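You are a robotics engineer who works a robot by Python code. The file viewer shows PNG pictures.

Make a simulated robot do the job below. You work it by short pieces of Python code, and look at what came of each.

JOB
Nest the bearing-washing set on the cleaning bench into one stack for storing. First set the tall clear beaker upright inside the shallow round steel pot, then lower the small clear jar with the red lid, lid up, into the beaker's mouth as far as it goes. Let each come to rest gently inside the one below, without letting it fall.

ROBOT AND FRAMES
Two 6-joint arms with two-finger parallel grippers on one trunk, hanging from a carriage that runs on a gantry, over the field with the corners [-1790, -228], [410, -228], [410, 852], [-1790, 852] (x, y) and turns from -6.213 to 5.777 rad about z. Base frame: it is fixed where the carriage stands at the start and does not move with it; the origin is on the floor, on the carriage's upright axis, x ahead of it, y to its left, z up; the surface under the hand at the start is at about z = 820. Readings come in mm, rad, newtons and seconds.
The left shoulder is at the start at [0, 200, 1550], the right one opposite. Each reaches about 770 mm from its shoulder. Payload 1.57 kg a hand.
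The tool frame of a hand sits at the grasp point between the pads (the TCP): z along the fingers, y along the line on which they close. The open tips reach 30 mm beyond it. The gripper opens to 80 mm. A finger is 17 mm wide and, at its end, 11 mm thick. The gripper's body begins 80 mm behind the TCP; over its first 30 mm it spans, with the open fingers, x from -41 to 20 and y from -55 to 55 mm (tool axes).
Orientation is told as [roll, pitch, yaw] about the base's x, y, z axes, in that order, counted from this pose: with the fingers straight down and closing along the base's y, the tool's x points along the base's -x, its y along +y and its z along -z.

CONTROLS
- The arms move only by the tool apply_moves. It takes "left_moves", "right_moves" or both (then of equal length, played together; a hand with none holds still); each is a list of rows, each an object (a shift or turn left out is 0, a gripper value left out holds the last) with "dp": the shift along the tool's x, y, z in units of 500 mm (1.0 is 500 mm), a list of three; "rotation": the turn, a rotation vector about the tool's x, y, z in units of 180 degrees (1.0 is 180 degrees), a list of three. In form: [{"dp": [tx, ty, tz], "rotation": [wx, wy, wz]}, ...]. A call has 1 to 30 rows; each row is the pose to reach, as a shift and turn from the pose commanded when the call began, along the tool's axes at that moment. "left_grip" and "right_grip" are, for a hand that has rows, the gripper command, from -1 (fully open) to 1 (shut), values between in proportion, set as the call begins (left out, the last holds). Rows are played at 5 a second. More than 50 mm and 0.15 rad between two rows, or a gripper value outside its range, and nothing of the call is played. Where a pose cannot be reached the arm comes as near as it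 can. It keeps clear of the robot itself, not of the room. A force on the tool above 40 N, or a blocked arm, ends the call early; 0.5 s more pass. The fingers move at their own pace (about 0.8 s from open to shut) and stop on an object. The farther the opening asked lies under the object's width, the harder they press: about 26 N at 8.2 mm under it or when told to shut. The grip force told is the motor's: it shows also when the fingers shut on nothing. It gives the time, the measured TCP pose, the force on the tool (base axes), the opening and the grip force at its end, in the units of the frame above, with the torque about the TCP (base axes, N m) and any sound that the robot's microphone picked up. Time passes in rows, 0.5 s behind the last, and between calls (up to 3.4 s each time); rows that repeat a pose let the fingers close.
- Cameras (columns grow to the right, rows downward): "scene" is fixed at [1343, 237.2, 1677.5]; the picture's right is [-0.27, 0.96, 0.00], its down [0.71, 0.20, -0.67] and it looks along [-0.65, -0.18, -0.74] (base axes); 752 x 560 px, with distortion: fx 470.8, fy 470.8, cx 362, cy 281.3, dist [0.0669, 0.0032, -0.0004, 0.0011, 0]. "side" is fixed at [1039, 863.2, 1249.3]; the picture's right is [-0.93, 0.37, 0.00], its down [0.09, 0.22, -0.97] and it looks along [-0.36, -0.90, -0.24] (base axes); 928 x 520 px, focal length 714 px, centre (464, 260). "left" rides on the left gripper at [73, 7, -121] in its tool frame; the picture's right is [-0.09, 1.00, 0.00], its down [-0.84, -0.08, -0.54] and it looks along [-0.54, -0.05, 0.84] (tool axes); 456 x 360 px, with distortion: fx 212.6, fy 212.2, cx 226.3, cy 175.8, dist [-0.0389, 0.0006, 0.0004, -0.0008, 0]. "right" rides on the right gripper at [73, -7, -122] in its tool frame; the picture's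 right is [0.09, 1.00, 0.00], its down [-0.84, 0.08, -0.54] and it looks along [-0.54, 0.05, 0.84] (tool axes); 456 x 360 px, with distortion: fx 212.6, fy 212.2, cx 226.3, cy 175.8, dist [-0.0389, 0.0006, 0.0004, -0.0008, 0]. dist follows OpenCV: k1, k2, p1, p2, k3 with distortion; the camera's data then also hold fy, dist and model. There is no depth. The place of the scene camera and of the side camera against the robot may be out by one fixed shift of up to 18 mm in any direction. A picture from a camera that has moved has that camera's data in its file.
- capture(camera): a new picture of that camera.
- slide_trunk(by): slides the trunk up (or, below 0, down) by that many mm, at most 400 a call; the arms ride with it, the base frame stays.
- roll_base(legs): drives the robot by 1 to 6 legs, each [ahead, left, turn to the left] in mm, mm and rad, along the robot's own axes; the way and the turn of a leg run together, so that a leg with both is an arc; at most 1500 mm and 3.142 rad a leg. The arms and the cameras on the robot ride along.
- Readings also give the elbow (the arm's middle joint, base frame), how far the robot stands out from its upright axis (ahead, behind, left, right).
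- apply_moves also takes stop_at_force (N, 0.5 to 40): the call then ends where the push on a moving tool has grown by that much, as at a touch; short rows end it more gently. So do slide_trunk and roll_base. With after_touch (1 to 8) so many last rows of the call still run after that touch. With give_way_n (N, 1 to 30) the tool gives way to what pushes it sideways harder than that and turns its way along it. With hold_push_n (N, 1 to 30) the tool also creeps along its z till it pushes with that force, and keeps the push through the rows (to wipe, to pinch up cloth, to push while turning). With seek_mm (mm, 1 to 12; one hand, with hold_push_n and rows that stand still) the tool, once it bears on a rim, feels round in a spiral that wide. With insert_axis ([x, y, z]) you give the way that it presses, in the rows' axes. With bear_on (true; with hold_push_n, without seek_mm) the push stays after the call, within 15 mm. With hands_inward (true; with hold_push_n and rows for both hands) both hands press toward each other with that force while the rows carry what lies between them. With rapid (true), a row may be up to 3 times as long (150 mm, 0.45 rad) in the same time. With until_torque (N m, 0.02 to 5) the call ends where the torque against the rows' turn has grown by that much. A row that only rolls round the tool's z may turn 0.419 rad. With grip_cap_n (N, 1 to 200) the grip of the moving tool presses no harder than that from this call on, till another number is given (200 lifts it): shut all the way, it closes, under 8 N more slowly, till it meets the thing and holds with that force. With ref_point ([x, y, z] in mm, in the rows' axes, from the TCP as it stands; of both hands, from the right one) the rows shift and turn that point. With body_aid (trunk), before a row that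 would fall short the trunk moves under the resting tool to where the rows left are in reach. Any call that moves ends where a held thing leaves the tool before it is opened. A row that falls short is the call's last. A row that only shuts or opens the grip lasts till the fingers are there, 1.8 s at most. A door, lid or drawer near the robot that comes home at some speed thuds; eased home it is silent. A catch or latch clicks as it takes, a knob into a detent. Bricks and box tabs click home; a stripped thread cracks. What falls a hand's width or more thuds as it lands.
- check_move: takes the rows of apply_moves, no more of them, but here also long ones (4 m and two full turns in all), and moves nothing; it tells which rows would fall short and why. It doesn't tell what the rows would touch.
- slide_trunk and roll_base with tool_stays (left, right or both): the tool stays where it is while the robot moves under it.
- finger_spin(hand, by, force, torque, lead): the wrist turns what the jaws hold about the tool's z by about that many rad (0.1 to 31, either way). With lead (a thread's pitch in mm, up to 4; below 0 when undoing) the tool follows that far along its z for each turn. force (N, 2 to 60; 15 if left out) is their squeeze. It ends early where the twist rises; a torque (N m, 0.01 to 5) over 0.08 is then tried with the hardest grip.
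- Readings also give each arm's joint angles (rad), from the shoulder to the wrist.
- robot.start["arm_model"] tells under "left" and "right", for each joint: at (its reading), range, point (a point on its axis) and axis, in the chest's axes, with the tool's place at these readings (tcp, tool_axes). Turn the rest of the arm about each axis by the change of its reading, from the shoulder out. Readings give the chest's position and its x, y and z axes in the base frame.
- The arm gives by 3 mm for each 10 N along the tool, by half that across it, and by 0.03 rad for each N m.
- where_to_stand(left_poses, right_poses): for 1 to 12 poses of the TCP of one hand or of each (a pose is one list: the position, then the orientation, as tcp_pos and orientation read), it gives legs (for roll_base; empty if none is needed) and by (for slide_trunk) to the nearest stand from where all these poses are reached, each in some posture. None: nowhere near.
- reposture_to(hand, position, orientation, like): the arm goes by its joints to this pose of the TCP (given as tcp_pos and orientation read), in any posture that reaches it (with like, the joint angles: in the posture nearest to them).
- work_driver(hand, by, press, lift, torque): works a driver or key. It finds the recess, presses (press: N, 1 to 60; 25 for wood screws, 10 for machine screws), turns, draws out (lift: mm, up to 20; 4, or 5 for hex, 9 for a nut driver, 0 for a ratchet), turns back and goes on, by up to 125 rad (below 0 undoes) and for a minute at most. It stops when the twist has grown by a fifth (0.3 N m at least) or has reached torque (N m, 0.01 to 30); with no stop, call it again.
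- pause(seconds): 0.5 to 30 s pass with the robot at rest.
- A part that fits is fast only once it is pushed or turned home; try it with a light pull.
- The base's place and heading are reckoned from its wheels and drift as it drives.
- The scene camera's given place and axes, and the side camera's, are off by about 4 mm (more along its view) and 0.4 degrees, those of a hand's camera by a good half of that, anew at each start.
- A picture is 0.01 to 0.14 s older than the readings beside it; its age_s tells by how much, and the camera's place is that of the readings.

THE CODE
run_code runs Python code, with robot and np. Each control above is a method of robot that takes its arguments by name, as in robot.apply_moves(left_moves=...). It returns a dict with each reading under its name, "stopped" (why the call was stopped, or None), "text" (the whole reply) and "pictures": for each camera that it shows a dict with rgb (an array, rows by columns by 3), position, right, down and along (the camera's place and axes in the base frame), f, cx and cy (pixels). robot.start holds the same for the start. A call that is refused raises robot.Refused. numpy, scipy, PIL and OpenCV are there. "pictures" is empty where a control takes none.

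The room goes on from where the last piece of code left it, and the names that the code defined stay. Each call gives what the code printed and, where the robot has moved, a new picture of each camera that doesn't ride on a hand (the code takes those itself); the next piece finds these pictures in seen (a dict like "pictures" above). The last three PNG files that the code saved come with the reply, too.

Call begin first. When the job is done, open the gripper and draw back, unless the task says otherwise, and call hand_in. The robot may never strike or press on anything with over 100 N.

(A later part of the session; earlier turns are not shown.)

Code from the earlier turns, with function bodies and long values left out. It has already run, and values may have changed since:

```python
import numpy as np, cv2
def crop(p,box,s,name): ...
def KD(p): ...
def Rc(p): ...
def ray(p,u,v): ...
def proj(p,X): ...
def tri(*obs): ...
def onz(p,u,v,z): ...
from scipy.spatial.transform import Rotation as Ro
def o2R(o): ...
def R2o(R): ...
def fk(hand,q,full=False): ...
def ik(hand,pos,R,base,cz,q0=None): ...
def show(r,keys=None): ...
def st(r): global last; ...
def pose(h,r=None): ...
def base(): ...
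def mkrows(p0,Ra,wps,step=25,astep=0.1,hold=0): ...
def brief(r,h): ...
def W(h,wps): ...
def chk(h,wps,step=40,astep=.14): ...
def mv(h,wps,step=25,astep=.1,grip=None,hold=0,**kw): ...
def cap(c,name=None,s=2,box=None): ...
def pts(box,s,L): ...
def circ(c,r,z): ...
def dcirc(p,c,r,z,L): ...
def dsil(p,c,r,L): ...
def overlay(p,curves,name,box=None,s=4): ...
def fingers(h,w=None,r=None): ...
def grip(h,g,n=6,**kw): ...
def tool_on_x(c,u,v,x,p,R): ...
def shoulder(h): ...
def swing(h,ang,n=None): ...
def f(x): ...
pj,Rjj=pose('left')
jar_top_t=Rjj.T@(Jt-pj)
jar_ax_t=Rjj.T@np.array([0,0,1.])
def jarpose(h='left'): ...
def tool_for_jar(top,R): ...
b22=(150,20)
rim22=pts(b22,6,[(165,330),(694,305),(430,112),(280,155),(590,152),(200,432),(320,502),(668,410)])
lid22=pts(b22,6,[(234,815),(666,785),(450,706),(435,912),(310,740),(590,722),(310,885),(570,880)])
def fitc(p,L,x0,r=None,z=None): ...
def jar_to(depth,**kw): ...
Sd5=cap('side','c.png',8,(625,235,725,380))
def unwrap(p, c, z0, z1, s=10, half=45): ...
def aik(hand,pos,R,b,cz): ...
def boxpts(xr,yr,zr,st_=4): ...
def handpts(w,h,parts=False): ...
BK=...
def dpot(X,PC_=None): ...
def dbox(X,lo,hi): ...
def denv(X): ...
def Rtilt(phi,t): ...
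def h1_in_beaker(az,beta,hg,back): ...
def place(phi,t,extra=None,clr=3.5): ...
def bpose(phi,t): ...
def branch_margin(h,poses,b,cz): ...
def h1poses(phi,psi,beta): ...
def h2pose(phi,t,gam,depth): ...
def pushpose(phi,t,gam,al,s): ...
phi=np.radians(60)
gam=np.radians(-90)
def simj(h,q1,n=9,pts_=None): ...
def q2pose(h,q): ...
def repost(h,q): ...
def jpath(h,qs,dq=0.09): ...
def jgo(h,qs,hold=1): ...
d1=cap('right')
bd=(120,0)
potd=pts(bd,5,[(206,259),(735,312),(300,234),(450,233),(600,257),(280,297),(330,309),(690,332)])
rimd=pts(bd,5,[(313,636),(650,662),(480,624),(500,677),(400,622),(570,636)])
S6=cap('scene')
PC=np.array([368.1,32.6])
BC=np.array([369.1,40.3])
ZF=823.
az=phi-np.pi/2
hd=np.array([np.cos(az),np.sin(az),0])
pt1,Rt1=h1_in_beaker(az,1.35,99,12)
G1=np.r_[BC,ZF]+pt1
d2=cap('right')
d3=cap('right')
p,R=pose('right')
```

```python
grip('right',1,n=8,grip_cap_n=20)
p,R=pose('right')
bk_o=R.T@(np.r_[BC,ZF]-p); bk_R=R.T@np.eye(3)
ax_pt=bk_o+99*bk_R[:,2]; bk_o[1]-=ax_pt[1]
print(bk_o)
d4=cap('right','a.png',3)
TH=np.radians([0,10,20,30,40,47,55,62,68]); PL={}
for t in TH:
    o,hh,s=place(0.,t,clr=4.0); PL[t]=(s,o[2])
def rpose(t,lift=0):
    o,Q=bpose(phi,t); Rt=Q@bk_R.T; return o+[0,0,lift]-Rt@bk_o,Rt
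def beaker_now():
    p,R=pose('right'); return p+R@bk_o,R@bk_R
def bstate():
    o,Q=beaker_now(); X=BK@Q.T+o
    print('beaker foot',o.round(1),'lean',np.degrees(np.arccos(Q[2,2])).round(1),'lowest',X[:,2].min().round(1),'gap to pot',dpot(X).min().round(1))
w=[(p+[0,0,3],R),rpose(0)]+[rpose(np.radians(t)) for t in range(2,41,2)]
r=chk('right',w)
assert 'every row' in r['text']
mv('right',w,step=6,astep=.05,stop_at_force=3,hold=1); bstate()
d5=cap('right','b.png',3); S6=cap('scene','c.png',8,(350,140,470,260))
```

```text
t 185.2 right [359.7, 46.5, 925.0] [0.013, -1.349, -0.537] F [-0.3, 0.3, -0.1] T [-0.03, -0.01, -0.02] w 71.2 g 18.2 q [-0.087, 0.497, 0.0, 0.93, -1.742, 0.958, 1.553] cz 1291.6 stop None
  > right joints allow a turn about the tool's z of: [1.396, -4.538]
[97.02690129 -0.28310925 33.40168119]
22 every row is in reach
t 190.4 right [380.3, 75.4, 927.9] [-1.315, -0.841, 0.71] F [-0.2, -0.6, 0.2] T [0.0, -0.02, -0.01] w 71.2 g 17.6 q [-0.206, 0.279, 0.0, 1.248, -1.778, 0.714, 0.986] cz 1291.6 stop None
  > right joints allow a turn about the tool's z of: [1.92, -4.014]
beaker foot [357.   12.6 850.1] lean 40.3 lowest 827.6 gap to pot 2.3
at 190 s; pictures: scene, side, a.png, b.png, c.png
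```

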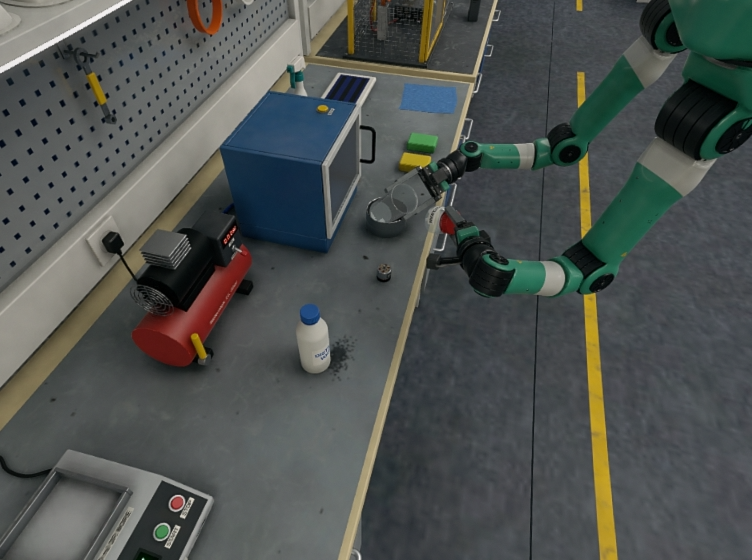

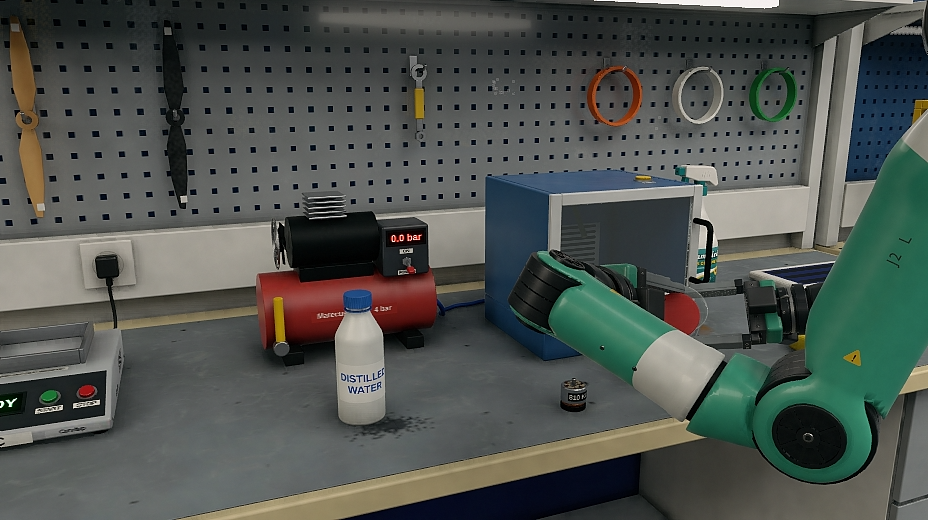

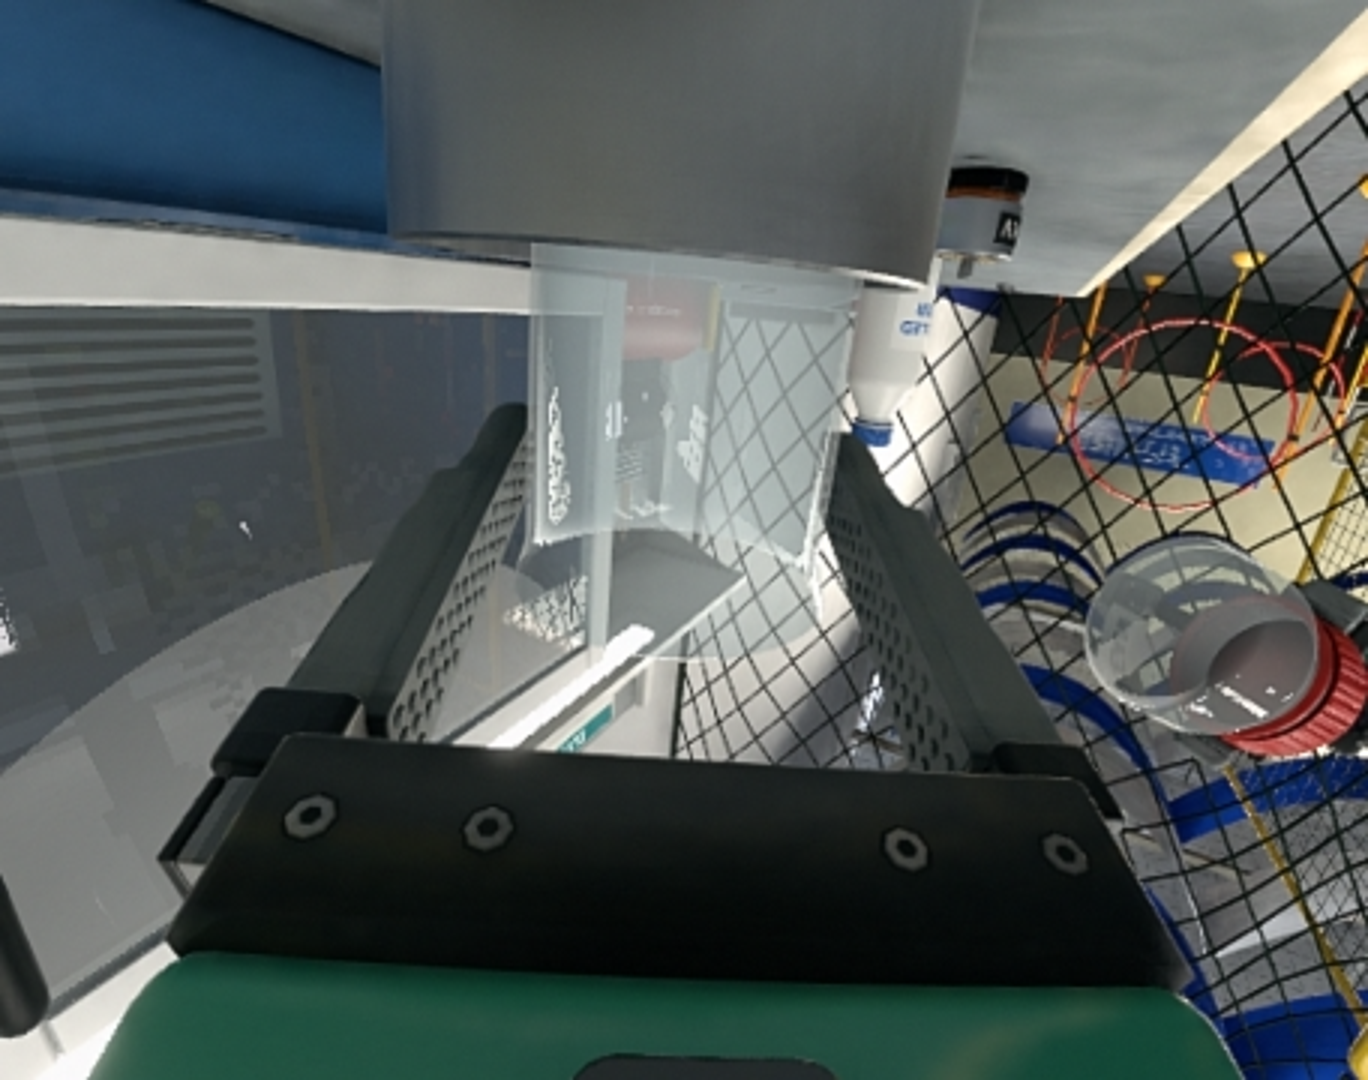

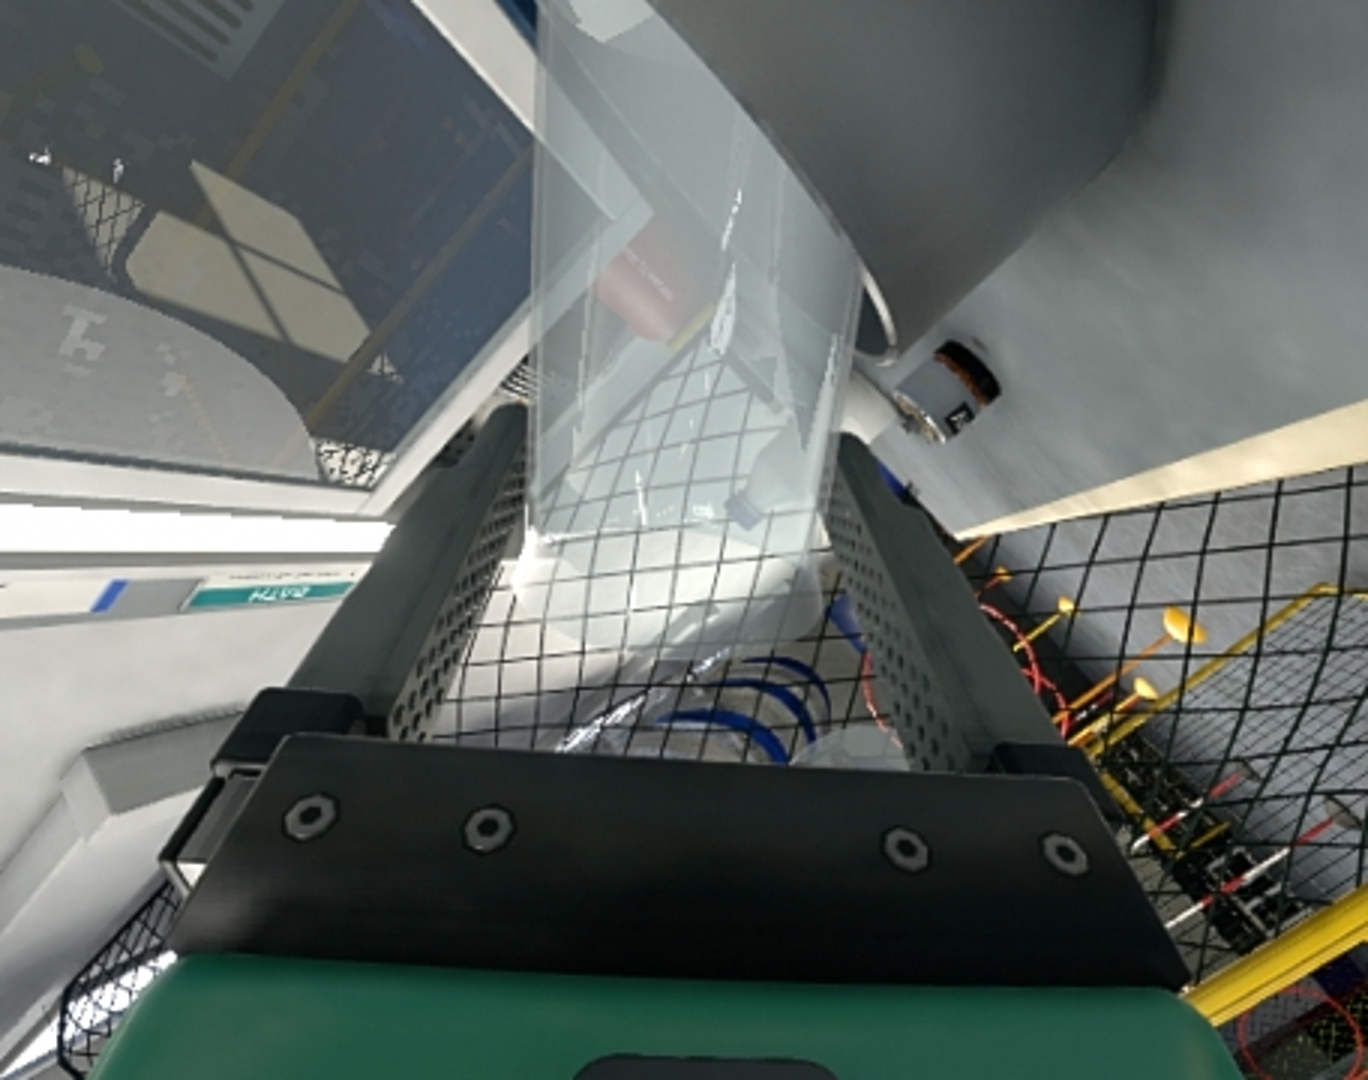

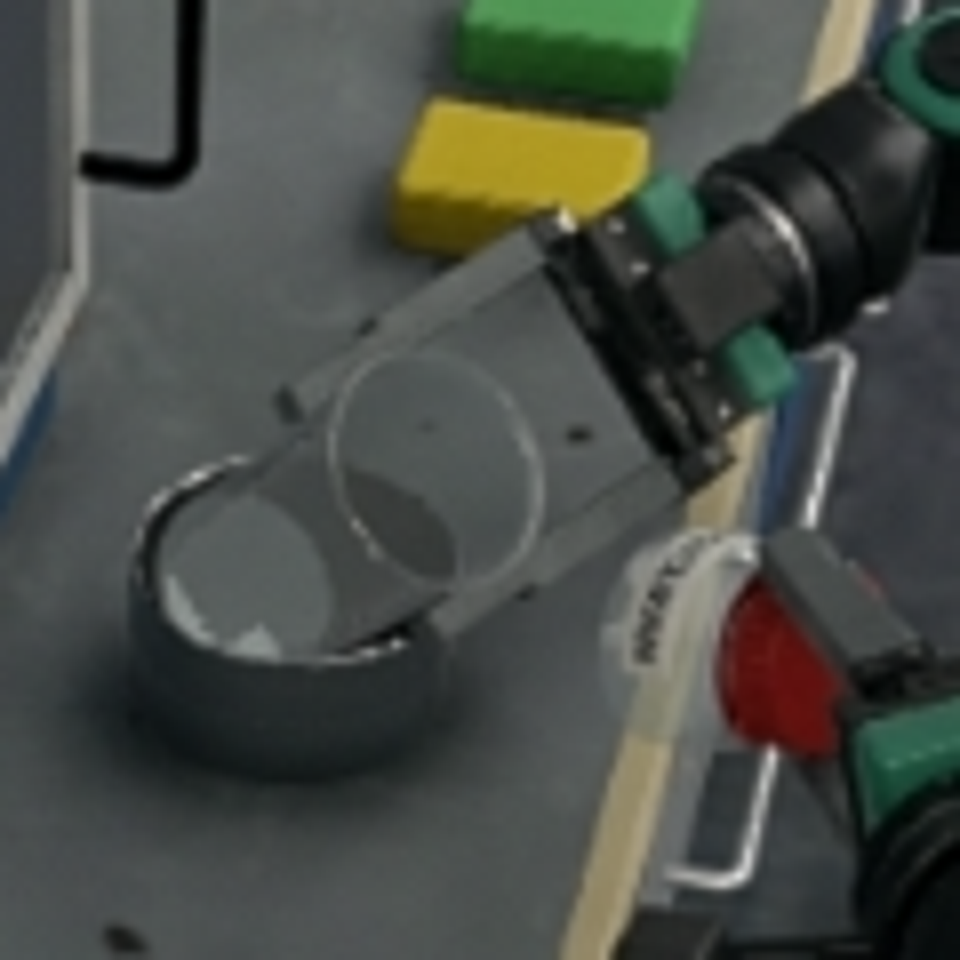

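```python
w=[rpose(np.radians(t)) for t in range(42,69,2)]
r=chk('right',w); assert 'every row' in r['text']
r=mv('right',w,step=6,astep=.05,stop_at_force=3,hold=2); bstate(); assert not r['stopped']
def lpose(depth,off=np.zeros(3)):
    o,Q=beaker_now(); R=Q@Ro.from_euler('z',phi+np.pi+gam+0.425).as_matrix()@Rjj
    top=o+Q@[0,0,124+58.5-depth]+off; return top-R@jar_top_t,R
w=[lpose(-60),lpose(-25)]
r=chk('left',w); assert 'every row' in r['text']
mv('left',w,step=6,astep=.05,stop_at_force=3,hold=3)
c28=cap('left'); d6=cap('right','b.png',3); S6=cap('scene','c.png',8,(350,140,470,260))
def circ3(o,Q,r,s): return circ((0,0),r,s)@Q.T+o
o,Q=beaker_now()
overlay(c28,[circ3(o,Q,38.5,124),circ3(o,Q,34,0)],'a.png',(140,0,310,180),6)
```

```text
14 every row is in reach
t 193.8 right [387.9, 89.5, 922.0] [-1.483, -0.384, 0.81] F [-0.3, -0.2, -0.7] T [0.06, -0.03, 0.02] w 71.2 g 17.8 q [-0.264, 0.218, 0.0, 1.222, -1.52, 0.588, 0.271] cz 1291.6 stop None
  > right joints allow a turn about the tool's z of: [2.618, -3.316]
beaker foot [350.7   2.1 883.2] lean 67.6 lowest 851.0 gap to pot 4.8
3 every row is in reach
t 198.0 left [465.1, 172.5, 968.5] [1.246, -0.218, 2.039] F [0.3, 0.5, -0.6] T [0.01, -0.02, 0.01] w 51.3 g 20.0 q [0.408, 0.175, 0.0, 1.702, -1.874, 1.663, 0.52] cz 1291.6 stop None
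  > left joints allow a turn about the tool's z of: [3.491, -2.443]
at 198 s; pictures: scene, side, b.png, c.png, a.png
```

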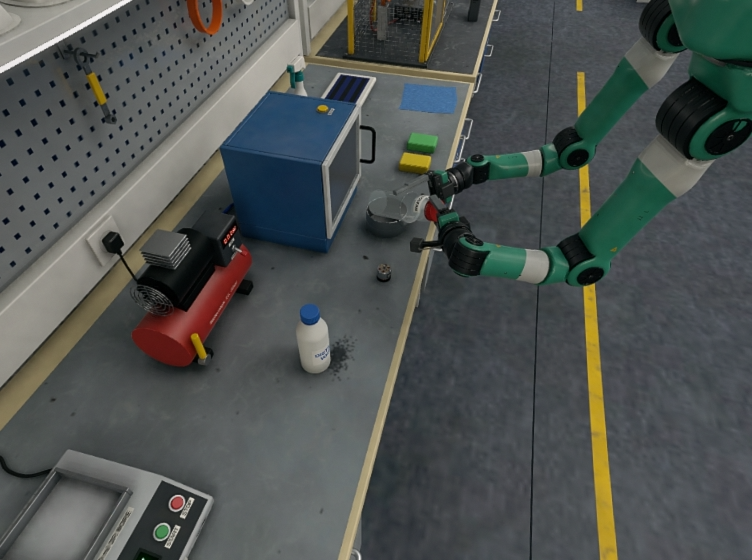

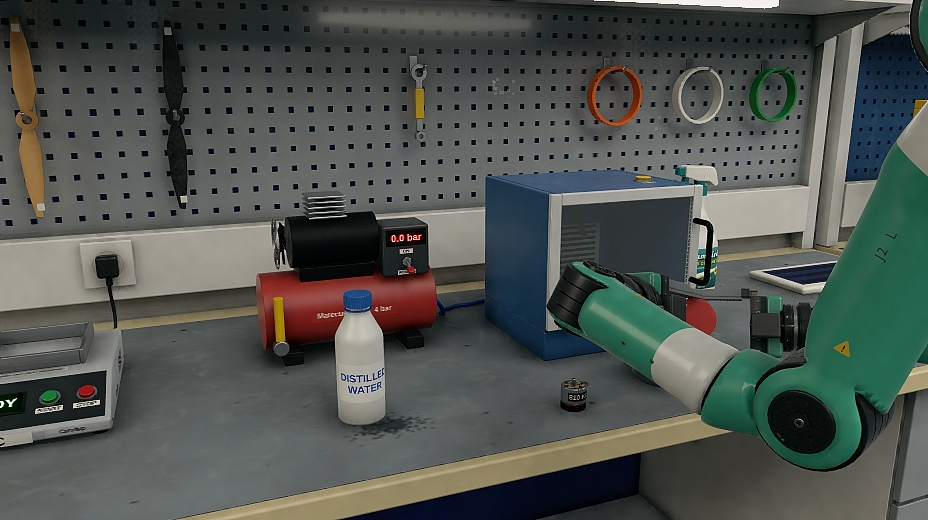

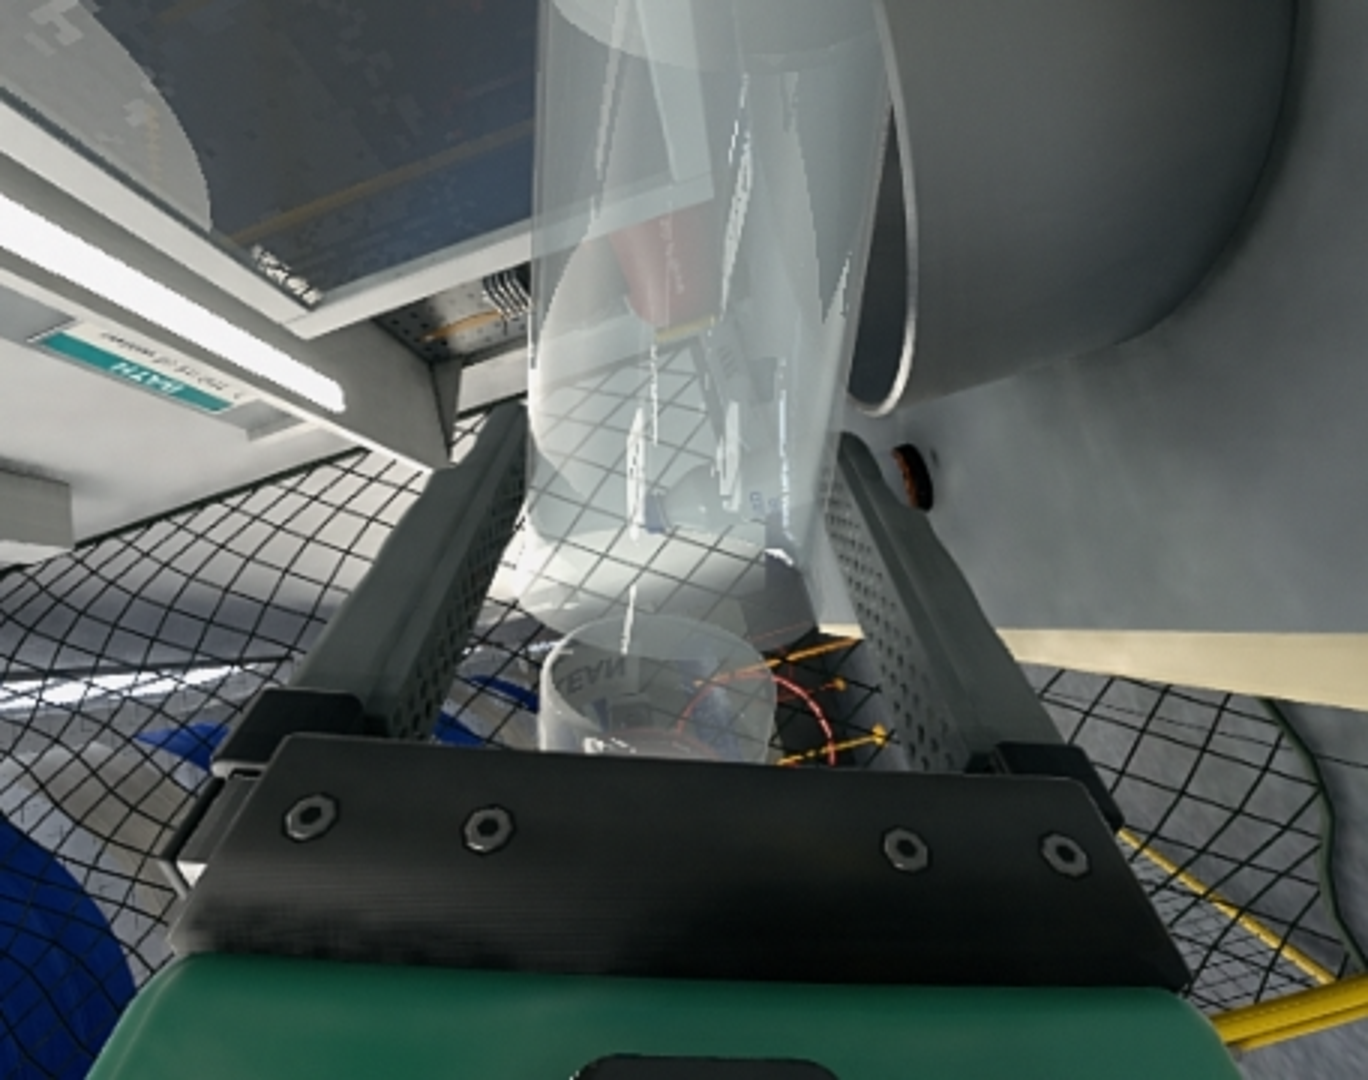

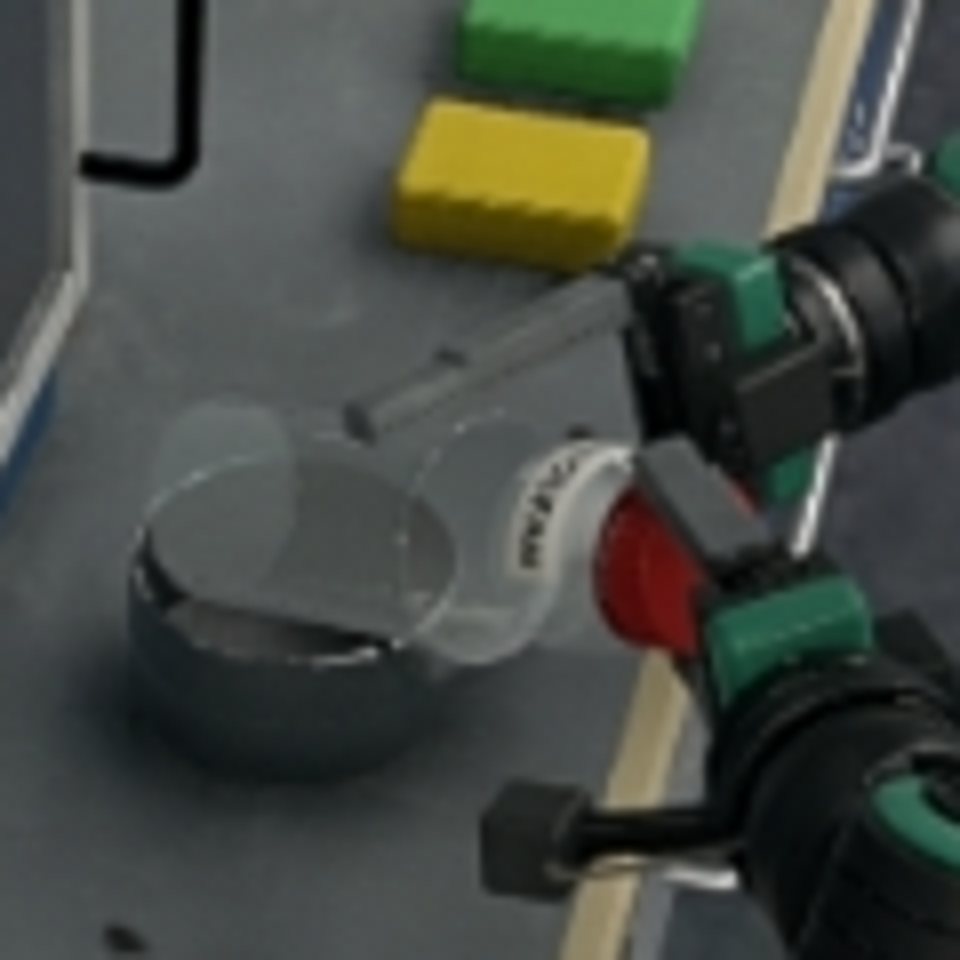

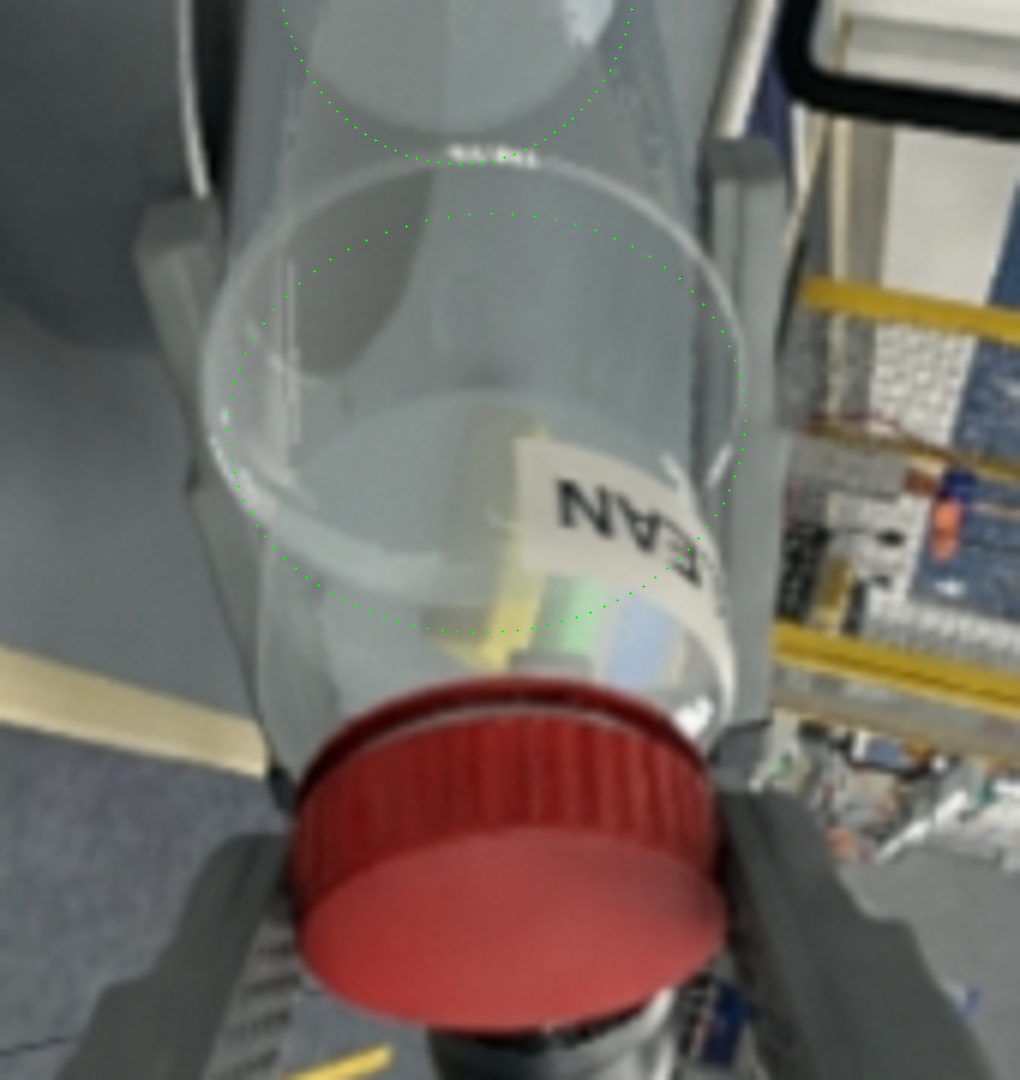

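```python
def dcurve(p,C,L):
    q=proj(p,C); out=[]
    for u in L:
        d=np.linalg.norm(q-u,axis=1); i=min(max(d.argmin(),1),len(q)-2)
        t=q[i+1]-q[i-1]; t/=np.linalg.norm(t); e=np.array(u)-q[i]; out.append(t[0]*e[1]-t[1]*e[0])
    return out
pl,Rl=pose('left')
camR_t=Rc(c28)@Rl; camp_t=Rl.T@(np.array(c28['position'])-pl)
# jar frame in the left tool frame: z = jar axis, y = closing axis, origin at jar's base centre
jz=jar_ax_t/np.linalg.norm(jar_ax_t); jy=np.array([0,1.,0]); jy-=jz*(jy@jz); jy/=np.linalg.norm(jy); jx=np.cross(jy,jz); JF=np.c_[jx,jy,jz]; jo=jar_top_t-58.5*jz
def injar(c):
    M=camR_t@JF; d=dict(c); d.update(position=JF.T@(camp_t-jo),right=M[0],down=M[1],along=M[2]); return d
cj=injar(c28)
b28=(140,0)
rim28=pts(b28,6,[(203,380),(745,370),(490,155),(340,188),(640,197),(245,272),(712,275),(250,492),(722,460)])
rim23=pts(b22,6,[(133,575),(727,548),(440,357),(268,398),(168,470),(690,455),(600,385),(165,652)])
rim24=pts(b22,6,[(120,690),(744,665),(440,493),(280,525),(160,600),(660,550),(715,592),(580,510)])
for n,L in(('c22',rim22),('c23',rim23),('c24',rim24),('now',rim28)):
    print(n,fitc(cj,L,[1.,1.,1.],r=38.5))
print('lid',fitc(cj,lid22,[1.,1.,58.],r=26.6))
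lid28=pts(b28,6,[(297,935),(727,905),(512,826),(497,1031),(372,862),(652,842),(372,1005),(632,1000)])
print('lid now',fitc(cj,lid28,[1.,1.,58.],r=26.6))
bot28=pts(b28,6,[(460,135),(310,40),(612,30),(360,105),(560,100)])
print('floor',fitc(cj,bot28,[1.,1.,31.],z=-25-120))
bot23=pts(b22,6,[(405,186),(238,85),(570,70),(300,158),(510,152)])
print('floor23',fitc(cj,bot23,[1.,1.,31.],z=23-120))
```

```text
c22 (array([  1.8,  -0.3, -19.9]), np.float64(1.61))
c23 (array([-2.7, -2. , 25.5]), np.float64(0.68))
c24 (array([-279.3,   15.1,  217.3]), np.float64(0.73))
now (array([ -4.2,  -1.6, -25.7]), np.float64(1.02))
lid (array([ 0.9, -1.3, 58.1]), np.float64(0.97))
lid now (array([ 1.5, -1.1, 57.8]), np.float64(0.85))
floor (array([-3. , -0.7, 32. ]), np.float64(0.42))
floor23 (array([ 0.8, -2.1, 31.3]), np.float64(0.25))
at 198 s; pictures: none, as the robot has not moved
```

```python
print('c24',fitc(cj,rim24,[-2.,-2.,42.],r=38.5))
bw=(160,85)
for i,L in enumerate([[(82,350),(910,290),(530,90),(285,133),(140,222),(850,205),(740,130)],[(82,350),(912,300),(530,103),(285,145),(140,240),(850,215),(740,142)]]):
    print('play',fitc(cj,pts(bw,8,L),[-2.,-2.,38.],r=38.5))
def jmove(dx,dy,dz,**kw):
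    p,R=pose('left'); return mv('left',[(p+R@JF@[dx,dy,dz],R)],**kw)
jmove(-2.0,0,-24,step=3,stop_at_force=2.5,hold=2)
c29=cap('left','a.png',6,(150,20,300,190)); d7=cap('right','b.png',6,(160,140,300,260))
```

```text
c24 (array([-2.2, -2.6, 43.1]), np.float64(0.73))
play (array([-3.5, -2.3, 39.5]), np.float64(0.76))
play (array([-3.3, -2.2, 40.7]), np.float64(0.77))
t 200.5 left [455.3, 152.2, 958.0] [1.248, -0.218, 2.039] F [-0.7, 0.3, -0.5] T [0.03, -0.01, -0.01] w 51.3 g 20.4 q [0.36, 0.223, 0.0, 1.593, -1.888, 1.602, 0.478] cz 1291.6 stop None
  > left joints allow a turn about the tool's z of: [3.491, -2.443]
at 200 s; pictures: scene, side, a.png, b.png
```

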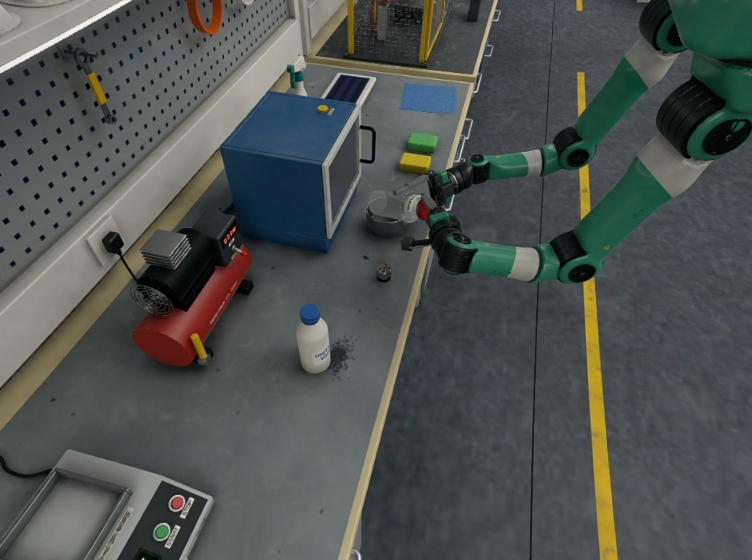

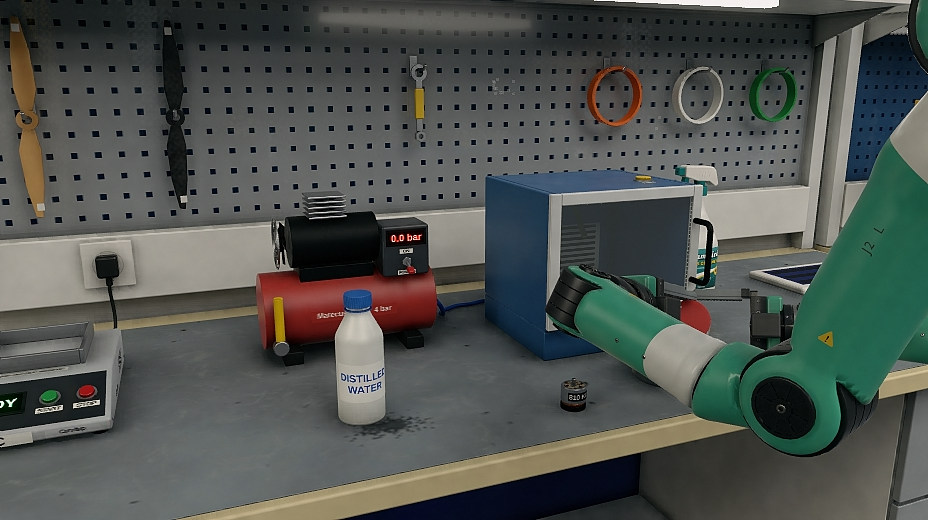

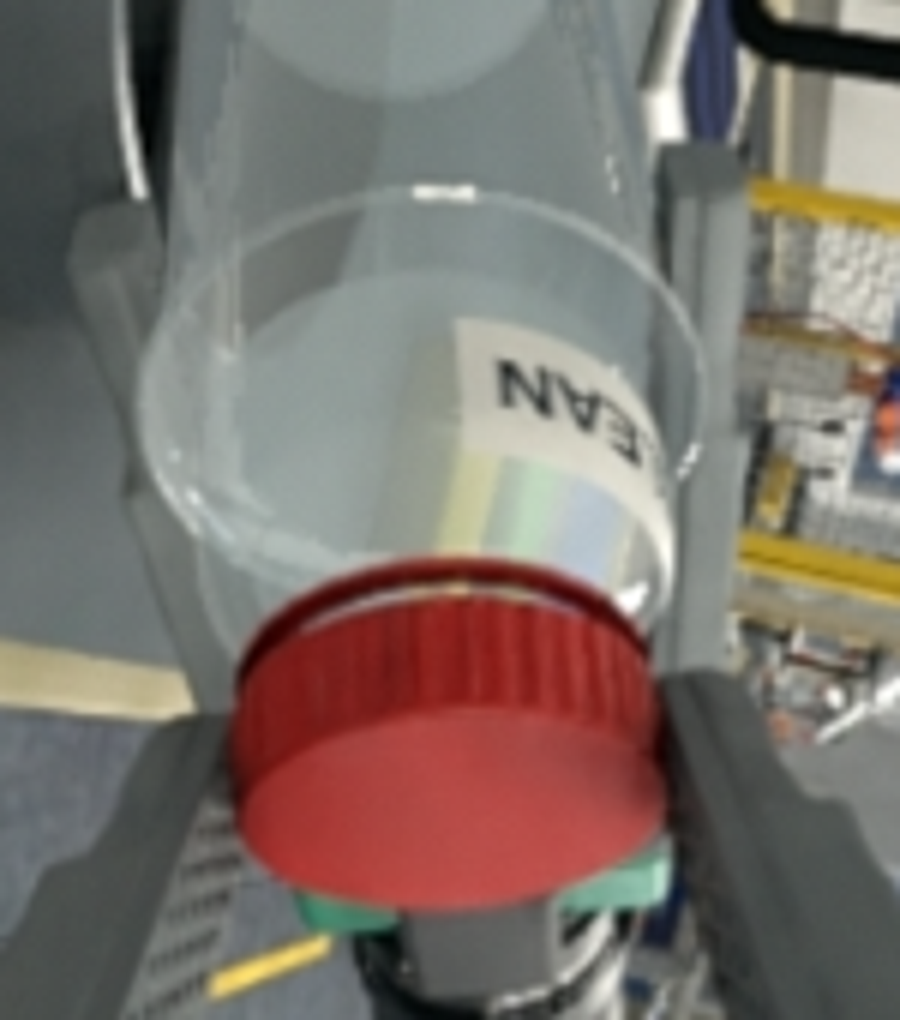

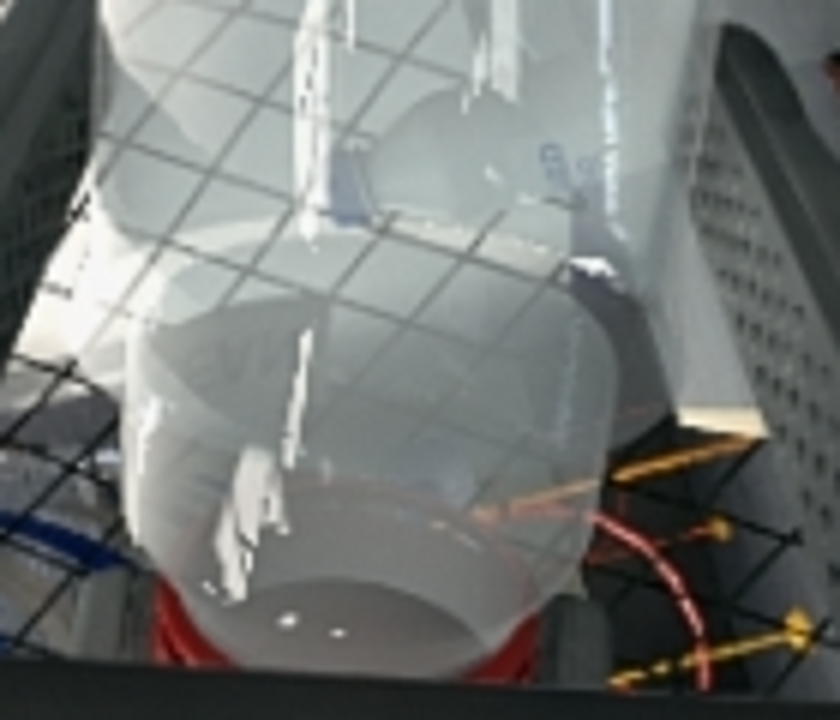

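```python
rim29=pts(b22,6,[(141,405),(708,385),(445,191),(290,222),(600,230),(185,298),(672,300),(195,520),(688,465)])
x,_=fitc(cj,rim29,[-2.,-2.,0.],r=38.5); print(x,_)
dx,dy=np.clip([x[0]+2.5,x[1]+1.8],-3,3); print(dx,dy)
jmove(dx,dy,0,step=2,hold=1)
p_mouth,_=pose('left'); dep0=x[2]
def depth(): 
    p,R=pose('left'); return dep0-(p-p_mouth)@(R@jz)
r=jmove(0,0,-(25-dep0),step=1.2,stop_at_force=3); print('depth',depth()); brief(r,'right')
c30=cap('left','a.png',6,(150,20,300,190)); d7=cap('right','b.png',6,(160,120,300,260))
```

```text
[-2.7 -1.5 -0.1] 0.57
-0.20000000000000018 0.30000000000000004
t 201.1 left [455.1, 153.2, 958.3] [1.246, -0.218, 2.039] F [0.0, 0.1, 0.0] T [0.01, 0.0, -0.01] w 51.3 g 20.4 q [0.36, 0.22, 0.0, 1.602, -1.888, 1.604, 0.483] cz 1291.6 stop None
  > left joints allow a turn about the tool's z of: [3.491, -2.443]
t 205.8 left [442.7, 132.7, 949.3] [1.246, -0.218, 2.039] F [-0.2, -0.6, -0.3] T [0.04, -0.02, 0.07] w 51.3 g 20.4 q [0.309, 0.272, 0.0, 1.484, -1.899, 1.536, 0.435] cz 1291.6 stop None
  > left joints allow a turn about the tool's z of: [3.316, -2.443]
depth 25.476492458530075
t 205.8 right [387.8, 89.7, 921.9] [-1.483, -0.384, 0.809] F [-0.7, 0.8, -0.5] T [0.03, 0.0, 0.01] w 71.2 g 17.8 q [-0.264, 0.218, 0.0, 1.223, -1.522, 0.588, 0.272] cz 1291.6 stop None
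  > left joints allow a turn about the tool's z of: [3.316, -2.443]
at 206 s; pictures: scene, side, a.png, b.png
```

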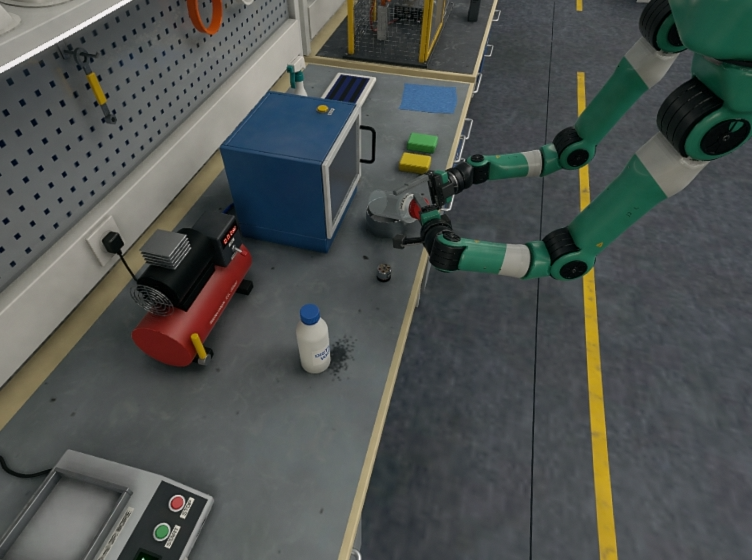

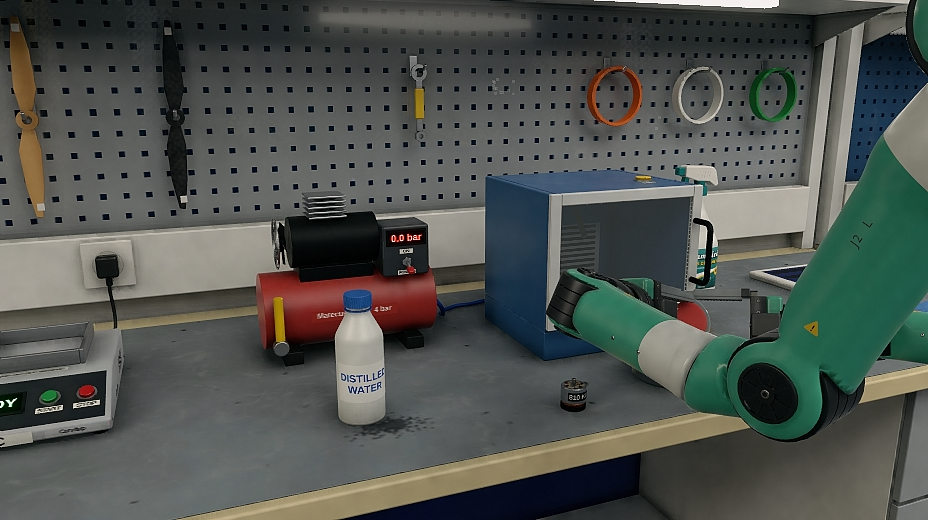

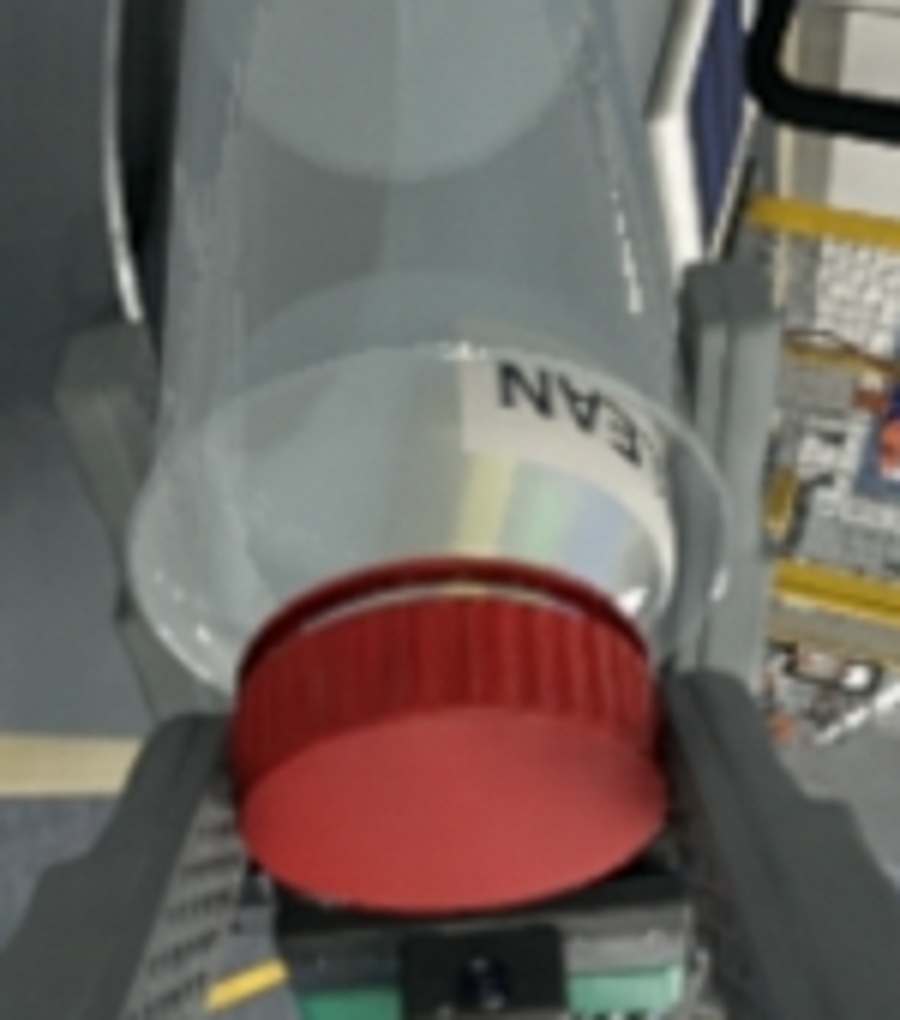

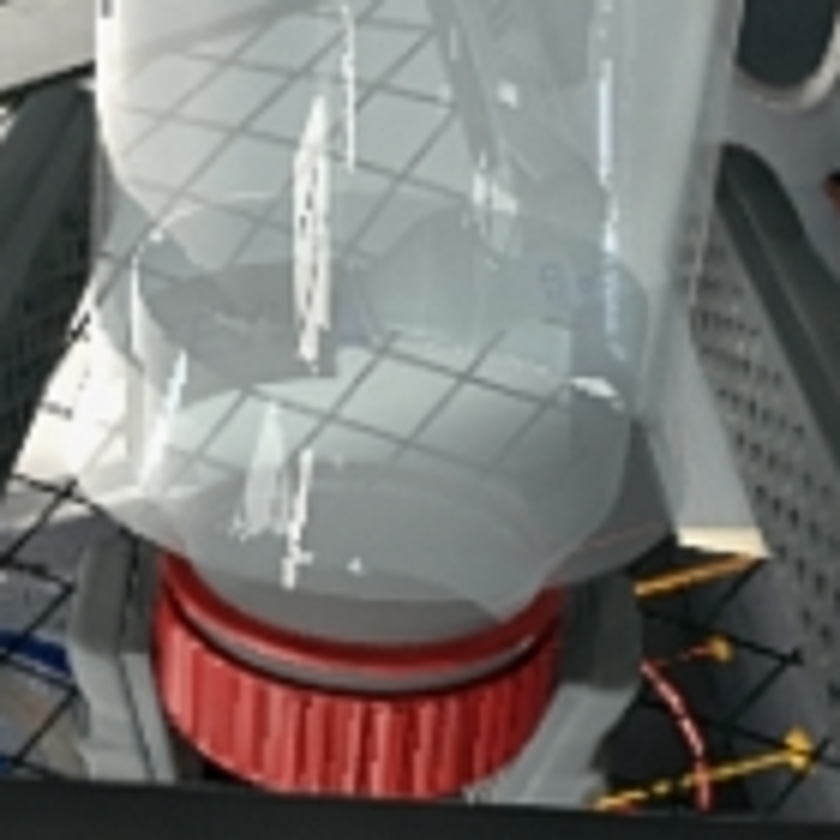

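```python
r=jmove(0,0,-(41.5-depth()),step=1.0,stop_at_force=3); print('depth',depth())
r=jmove(0,-0.8,0,step=.4,stop_at_force=2,hold=2); brief(r,'right')
c31=cap('left','a.png',6,(150,20,300,190)); d8=cap('right','b.png',6,(160,100,300,260))
```

```text
t 209.5 left [436.8, 120.4, 943.8] [1.246, -0.218, 2.039] F [1.1, -0.3, -0.1] T [0.02, -0.06, 0.03] w 51.3 g 20.5 q [0.279, 0.307, 0.0, 1.408, -1.904, 1.496, 0.407] cz 1291.6 stop None
  > left joints allow a turn about the tool's z of: [3.316, -2.443]
depth 40.15221378008061
t 210.7 left [436.1, 119.6, 943.0] [1.246, -0.218, 2.039] F [0.1, 1.0, -0.9] T [-0.01, 0.01, -0.01] w 51.3 g 20.7 q [0.279, 0.307, 0.0, 1.403, -1.902, 1.494, 0.401] cz 1291.6 stop None
  > left joints allow a turn about the tool's z of: [3.316, -2.443]
t 210.7 right [387.8, 89.6, 922.0] [-1.485, -0.382, 0.811] F [-0.2, -0.3, -0.1] T [0.01, 0.01, -0.01] w 71.2 g 17.8 q [-0.264, 0.218, 0.0, 1.223, -1.522, 0.588, 0.272] cz 1291.6 stop None
  > left joints allow a turn about the tool's z of: [3.316, -2.443]
at 211 s; pictures: scene, side, a.png, b.png
```

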